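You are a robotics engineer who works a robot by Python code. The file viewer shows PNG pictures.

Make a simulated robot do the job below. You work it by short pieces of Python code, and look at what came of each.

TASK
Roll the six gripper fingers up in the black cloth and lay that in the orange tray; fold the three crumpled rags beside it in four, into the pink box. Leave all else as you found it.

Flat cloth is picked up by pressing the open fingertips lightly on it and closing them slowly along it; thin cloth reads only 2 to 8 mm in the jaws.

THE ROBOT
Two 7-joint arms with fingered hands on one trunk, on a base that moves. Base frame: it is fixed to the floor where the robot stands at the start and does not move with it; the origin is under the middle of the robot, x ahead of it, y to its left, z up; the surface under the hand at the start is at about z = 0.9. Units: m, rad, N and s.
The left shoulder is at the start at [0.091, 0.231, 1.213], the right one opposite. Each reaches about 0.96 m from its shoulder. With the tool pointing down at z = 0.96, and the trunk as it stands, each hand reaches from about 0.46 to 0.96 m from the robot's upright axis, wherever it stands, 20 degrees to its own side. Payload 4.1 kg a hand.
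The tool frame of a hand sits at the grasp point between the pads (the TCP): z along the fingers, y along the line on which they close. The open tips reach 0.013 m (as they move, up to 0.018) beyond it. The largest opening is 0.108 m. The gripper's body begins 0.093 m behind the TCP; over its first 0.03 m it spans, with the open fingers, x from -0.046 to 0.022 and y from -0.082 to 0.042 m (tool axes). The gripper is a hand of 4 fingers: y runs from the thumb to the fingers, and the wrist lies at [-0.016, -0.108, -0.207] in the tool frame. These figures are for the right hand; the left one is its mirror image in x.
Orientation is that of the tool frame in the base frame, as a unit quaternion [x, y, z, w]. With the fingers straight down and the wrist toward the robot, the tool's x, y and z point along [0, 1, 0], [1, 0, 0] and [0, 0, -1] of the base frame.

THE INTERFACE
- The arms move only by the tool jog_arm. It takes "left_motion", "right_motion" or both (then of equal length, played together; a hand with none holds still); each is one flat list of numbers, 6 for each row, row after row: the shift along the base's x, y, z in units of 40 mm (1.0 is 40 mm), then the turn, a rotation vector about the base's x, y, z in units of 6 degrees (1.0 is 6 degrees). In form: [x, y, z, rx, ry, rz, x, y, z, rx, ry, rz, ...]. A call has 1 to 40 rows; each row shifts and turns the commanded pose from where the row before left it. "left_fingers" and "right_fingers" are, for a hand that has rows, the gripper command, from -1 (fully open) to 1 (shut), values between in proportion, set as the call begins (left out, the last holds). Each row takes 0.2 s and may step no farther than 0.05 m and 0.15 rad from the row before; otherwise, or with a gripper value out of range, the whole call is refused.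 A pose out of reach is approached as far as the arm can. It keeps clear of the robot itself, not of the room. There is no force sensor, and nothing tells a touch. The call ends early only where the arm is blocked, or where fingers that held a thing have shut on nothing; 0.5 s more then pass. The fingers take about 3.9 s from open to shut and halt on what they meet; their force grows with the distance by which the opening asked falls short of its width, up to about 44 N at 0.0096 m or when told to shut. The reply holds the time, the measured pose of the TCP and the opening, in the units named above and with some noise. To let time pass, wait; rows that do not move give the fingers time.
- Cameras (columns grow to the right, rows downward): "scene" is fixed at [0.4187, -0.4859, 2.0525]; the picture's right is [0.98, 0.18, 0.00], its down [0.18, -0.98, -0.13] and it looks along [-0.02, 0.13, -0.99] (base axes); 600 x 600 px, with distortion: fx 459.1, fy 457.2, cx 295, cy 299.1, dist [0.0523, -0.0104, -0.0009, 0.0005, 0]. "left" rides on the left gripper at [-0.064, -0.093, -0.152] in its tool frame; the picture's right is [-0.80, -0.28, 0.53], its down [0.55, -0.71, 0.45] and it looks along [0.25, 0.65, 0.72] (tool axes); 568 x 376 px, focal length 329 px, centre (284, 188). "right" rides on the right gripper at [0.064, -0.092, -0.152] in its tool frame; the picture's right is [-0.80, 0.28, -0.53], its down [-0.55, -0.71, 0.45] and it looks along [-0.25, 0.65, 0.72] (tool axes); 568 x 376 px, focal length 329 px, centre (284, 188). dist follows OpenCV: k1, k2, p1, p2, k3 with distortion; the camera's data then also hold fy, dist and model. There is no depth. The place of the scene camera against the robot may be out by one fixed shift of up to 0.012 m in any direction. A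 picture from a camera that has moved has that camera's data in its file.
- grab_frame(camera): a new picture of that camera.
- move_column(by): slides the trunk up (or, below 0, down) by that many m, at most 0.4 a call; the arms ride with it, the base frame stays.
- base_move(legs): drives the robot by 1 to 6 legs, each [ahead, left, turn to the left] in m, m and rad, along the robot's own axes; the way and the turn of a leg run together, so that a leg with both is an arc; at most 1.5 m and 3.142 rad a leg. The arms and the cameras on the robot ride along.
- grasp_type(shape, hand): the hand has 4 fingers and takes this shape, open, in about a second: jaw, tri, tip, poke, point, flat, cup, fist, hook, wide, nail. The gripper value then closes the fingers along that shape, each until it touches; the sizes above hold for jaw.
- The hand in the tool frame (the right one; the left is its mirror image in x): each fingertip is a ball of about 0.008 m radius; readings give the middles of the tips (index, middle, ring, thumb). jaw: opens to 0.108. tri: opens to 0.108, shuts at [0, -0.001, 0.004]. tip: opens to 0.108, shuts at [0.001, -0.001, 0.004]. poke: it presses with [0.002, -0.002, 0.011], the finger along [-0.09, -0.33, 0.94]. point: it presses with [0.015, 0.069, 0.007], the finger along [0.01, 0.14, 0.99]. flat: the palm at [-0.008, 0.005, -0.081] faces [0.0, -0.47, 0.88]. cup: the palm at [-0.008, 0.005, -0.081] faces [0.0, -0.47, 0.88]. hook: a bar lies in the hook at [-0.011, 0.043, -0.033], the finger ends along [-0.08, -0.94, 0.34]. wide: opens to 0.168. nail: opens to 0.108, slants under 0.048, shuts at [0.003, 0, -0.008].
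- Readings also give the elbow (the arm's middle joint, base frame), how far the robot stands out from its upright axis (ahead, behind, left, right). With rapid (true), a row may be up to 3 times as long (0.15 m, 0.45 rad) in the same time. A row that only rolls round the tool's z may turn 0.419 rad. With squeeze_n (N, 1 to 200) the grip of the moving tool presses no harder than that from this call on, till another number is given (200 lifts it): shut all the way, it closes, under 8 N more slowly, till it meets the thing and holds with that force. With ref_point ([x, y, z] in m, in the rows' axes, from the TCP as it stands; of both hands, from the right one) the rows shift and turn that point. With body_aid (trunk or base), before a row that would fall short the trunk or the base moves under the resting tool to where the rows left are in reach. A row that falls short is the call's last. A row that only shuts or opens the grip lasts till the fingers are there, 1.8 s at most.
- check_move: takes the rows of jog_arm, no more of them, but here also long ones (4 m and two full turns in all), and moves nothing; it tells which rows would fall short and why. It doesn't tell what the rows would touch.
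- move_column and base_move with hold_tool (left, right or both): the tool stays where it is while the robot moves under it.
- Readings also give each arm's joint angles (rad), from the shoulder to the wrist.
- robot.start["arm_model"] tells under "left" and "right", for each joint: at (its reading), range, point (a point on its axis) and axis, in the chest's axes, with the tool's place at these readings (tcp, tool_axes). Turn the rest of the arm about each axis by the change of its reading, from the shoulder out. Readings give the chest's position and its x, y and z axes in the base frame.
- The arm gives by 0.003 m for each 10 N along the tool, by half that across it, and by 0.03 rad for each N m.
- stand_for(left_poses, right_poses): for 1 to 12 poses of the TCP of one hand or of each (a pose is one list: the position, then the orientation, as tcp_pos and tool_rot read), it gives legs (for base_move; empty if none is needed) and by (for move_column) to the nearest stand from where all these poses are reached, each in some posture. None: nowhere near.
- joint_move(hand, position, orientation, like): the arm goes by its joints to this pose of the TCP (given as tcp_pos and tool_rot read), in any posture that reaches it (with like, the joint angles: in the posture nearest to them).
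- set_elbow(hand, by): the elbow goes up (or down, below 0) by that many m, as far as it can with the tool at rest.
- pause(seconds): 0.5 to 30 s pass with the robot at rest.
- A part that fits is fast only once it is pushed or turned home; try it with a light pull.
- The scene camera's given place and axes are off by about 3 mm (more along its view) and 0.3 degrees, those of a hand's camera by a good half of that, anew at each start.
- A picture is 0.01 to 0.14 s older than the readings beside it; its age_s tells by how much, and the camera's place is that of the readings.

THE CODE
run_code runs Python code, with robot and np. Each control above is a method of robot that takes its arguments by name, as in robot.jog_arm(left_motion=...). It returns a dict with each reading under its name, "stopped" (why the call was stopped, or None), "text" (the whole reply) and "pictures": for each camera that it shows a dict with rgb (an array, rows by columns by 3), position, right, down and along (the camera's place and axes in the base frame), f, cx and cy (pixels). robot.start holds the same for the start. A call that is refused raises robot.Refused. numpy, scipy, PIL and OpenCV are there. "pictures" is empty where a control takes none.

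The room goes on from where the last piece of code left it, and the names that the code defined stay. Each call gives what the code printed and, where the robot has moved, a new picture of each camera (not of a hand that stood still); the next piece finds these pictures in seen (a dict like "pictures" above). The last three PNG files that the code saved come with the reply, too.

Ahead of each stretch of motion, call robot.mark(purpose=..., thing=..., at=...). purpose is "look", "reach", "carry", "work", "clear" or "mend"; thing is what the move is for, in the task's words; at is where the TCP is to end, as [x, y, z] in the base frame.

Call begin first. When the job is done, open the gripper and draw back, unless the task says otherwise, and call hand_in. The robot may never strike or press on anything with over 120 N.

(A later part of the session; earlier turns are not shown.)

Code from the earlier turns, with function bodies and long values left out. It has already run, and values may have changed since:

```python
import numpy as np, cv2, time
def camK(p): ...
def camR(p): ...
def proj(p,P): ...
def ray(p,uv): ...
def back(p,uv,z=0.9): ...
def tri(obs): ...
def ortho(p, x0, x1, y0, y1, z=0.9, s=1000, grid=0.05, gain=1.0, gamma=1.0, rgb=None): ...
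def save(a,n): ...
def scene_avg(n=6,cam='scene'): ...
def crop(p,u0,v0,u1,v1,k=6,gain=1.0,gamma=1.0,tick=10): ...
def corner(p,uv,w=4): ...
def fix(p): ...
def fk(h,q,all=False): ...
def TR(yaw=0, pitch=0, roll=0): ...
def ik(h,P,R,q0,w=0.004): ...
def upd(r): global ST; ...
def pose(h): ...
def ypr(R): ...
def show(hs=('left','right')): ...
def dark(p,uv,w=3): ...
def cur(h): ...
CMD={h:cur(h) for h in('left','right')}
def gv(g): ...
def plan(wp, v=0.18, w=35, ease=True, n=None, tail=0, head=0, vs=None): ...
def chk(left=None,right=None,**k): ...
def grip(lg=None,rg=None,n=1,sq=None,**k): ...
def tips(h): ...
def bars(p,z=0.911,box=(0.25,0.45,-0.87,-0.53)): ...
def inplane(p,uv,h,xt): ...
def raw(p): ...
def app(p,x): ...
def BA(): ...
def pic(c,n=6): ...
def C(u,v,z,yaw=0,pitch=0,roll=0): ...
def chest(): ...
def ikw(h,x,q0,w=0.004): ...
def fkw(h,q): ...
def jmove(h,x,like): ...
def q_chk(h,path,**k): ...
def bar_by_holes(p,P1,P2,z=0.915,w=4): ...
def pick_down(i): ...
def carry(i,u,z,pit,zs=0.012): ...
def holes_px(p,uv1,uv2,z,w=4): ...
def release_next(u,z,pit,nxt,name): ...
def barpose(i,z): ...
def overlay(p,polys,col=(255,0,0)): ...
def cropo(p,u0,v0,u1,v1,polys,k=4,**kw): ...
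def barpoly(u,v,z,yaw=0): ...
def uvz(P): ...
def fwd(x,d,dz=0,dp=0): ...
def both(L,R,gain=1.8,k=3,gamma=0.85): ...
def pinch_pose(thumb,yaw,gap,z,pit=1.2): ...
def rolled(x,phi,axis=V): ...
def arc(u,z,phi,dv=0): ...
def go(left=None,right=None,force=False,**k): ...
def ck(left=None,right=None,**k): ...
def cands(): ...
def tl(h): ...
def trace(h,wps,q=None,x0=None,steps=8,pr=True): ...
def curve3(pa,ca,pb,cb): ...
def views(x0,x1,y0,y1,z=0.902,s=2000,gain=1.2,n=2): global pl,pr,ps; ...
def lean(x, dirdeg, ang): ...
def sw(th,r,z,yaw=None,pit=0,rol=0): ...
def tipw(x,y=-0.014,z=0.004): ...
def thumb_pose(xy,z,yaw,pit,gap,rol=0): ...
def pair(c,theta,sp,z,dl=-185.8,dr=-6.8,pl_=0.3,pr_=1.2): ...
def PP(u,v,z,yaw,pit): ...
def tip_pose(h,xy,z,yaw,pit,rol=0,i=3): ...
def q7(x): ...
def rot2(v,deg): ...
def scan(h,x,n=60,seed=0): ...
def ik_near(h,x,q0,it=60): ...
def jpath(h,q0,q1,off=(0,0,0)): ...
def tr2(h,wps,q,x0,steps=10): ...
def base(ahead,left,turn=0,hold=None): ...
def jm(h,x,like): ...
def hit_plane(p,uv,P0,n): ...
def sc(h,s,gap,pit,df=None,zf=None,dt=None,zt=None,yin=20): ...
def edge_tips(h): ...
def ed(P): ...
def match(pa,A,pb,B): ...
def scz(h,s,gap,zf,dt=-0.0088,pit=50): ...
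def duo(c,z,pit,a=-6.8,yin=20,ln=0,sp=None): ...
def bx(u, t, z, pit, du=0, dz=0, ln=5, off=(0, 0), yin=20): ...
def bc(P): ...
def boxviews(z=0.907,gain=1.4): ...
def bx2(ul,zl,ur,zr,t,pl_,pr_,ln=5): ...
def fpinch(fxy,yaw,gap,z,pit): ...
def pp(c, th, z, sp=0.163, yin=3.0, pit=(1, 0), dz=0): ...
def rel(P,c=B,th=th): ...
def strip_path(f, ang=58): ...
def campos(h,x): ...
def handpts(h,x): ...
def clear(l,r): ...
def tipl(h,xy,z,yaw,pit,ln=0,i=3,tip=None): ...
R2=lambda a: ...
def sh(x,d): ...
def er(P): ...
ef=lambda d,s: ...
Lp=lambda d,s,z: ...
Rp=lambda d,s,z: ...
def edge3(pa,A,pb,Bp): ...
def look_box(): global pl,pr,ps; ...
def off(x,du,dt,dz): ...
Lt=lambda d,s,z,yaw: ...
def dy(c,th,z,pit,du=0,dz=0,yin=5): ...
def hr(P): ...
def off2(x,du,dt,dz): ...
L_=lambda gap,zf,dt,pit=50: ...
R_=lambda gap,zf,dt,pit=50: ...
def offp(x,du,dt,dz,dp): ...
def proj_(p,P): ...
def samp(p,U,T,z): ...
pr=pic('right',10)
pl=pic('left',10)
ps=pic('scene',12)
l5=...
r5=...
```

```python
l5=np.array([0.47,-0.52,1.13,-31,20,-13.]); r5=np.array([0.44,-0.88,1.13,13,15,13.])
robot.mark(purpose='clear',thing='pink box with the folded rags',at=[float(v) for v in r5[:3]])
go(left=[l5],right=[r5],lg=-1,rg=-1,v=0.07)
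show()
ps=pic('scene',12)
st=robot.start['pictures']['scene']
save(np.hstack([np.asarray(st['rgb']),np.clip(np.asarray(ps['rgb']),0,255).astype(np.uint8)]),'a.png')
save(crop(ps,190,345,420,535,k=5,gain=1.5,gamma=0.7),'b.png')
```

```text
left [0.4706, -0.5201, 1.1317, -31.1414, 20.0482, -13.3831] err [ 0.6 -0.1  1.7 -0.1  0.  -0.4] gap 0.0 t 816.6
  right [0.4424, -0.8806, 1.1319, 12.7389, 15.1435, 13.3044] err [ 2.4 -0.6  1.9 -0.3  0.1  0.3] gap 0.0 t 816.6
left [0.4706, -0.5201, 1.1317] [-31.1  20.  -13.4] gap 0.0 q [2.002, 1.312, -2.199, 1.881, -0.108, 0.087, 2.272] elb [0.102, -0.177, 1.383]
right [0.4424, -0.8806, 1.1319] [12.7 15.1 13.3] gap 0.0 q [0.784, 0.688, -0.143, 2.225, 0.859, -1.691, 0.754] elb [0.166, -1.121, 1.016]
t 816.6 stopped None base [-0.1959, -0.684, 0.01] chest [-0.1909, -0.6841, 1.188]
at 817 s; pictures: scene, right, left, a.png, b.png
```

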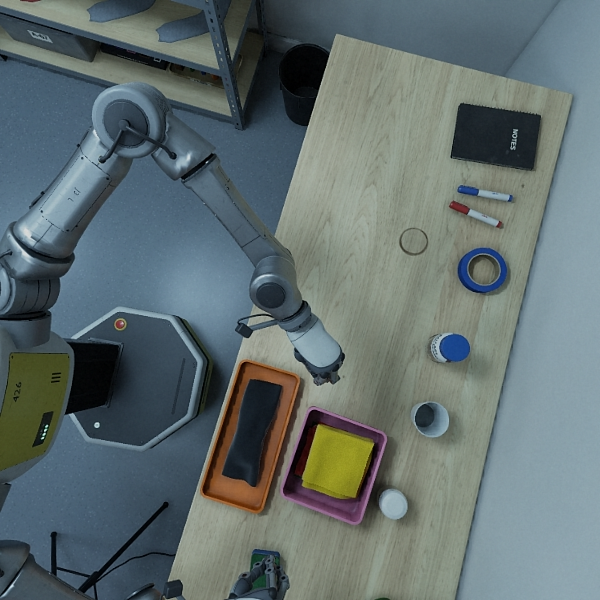

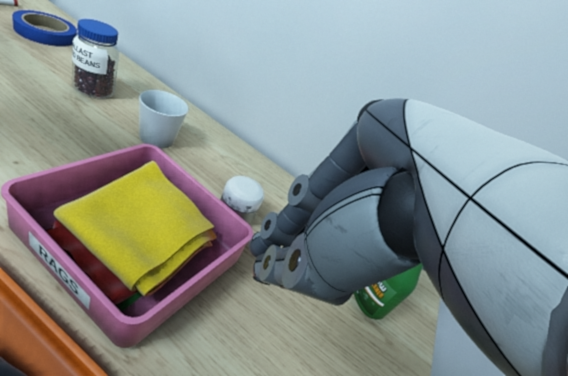

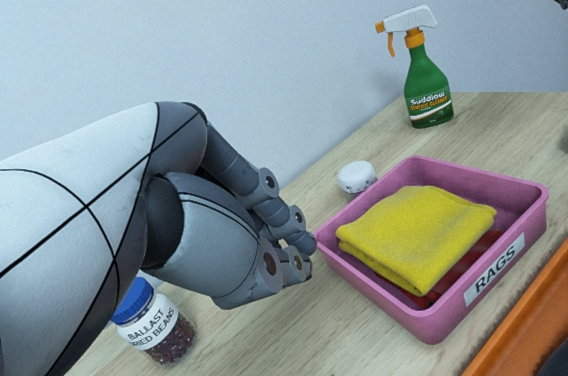

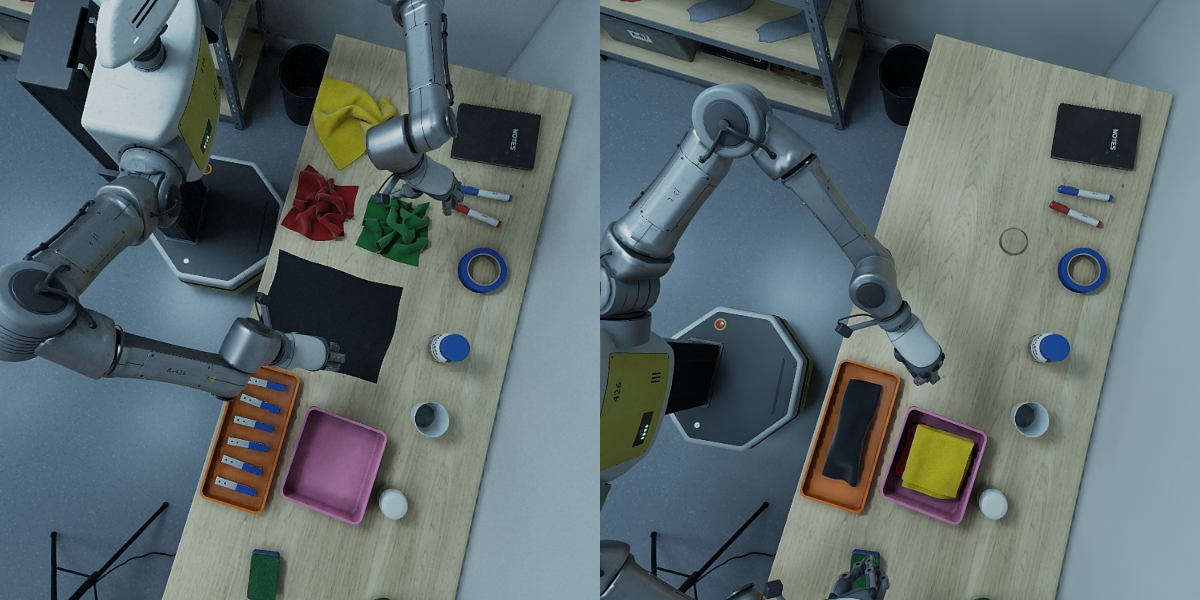

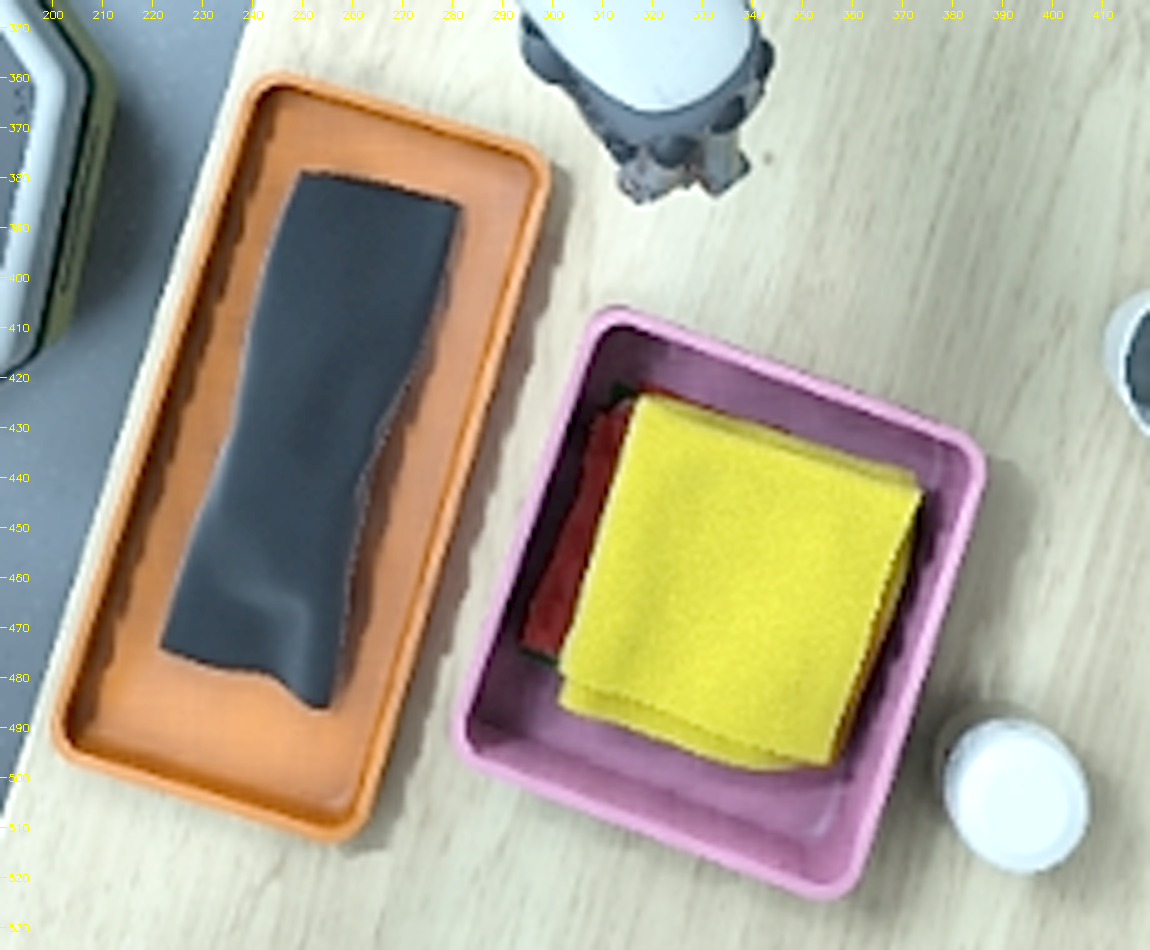

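```python
print(gv(0.108),gv(0.0))
l6=np.array([0.44,-0.50,1.14,-31,26,-13.]); r6=np.array([0.41,-0.885,1.14,13,19,13.])
a=ck(left=[l6]); b=ck(right=[r6]); print(a,b)
if 'every row is in reach' not in a[1]: l6=CMD['left']+np.array([0,0,0.005,0,0,0])
if 'every row is in reach' not in b[1]: r6=CMD['right']+np.array([0,0,0.005,0,0,0])
robot.mark(purpose='clear',thing='pink box with the folded rags',at=[float(v) for v in r6[:3]])
go(left=[l6],right=[r6],lg=0.108,rg=0.108,n=16)
show()
```

```text
-1.0 1.0
(2, 'every row is in reach') (1, 'every row is in reach')
  left [0.4408, -0.5008, 1.142, -31.1084, 26.0108, -12.9834] err [ 0.8 -0.8  2.  -0.1  0.   0. ] gap 0.108 t 820.9
  right [0.4119, -0.8844, 1.143, 12.8044, 19.1847, 13.5961] err [ 1.9  0.6  3.  -0.2  0.2  0.6] gap 0.1048 t 820.9
left [0.4408, -0.5008, 1.142] [-31.1  26.  -13. ] gap 0.108 q [1.887, 1.464, -2.063, 2.009, -0.161, 0.014, 2.206] elb [0.063, -0.138, 1.355]
right [0.4119, -0.8844, 1.143] [12.8 19.2 13.6] gap 0.1048 q [0.73, 0.702, -0.093, 2.349, 0.852, -1.693, 0.782] elb [0.151, -1.131, 1.005]
t 820.9 stopped None base [-0.1959, -0.684, 0.012] chest [-0.1913, -0.684, 1.188]
at 821 s; pictures: scene, right, left
```

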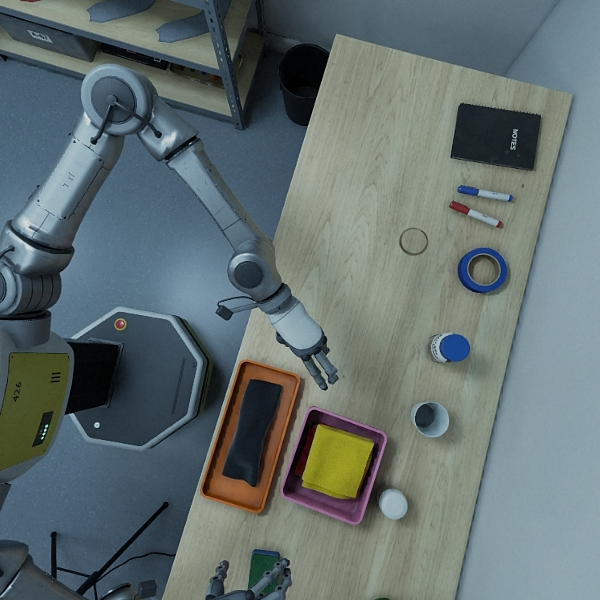

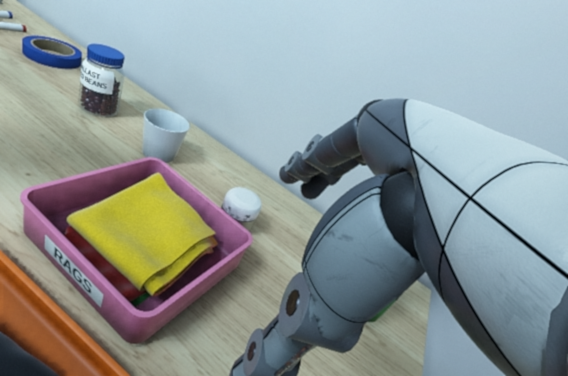

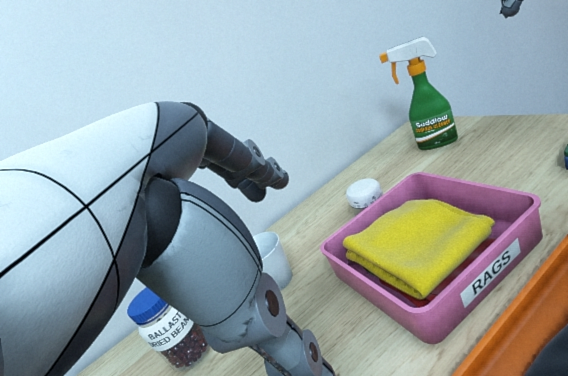

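Request:
hand_in()

```text
Handed in.
```

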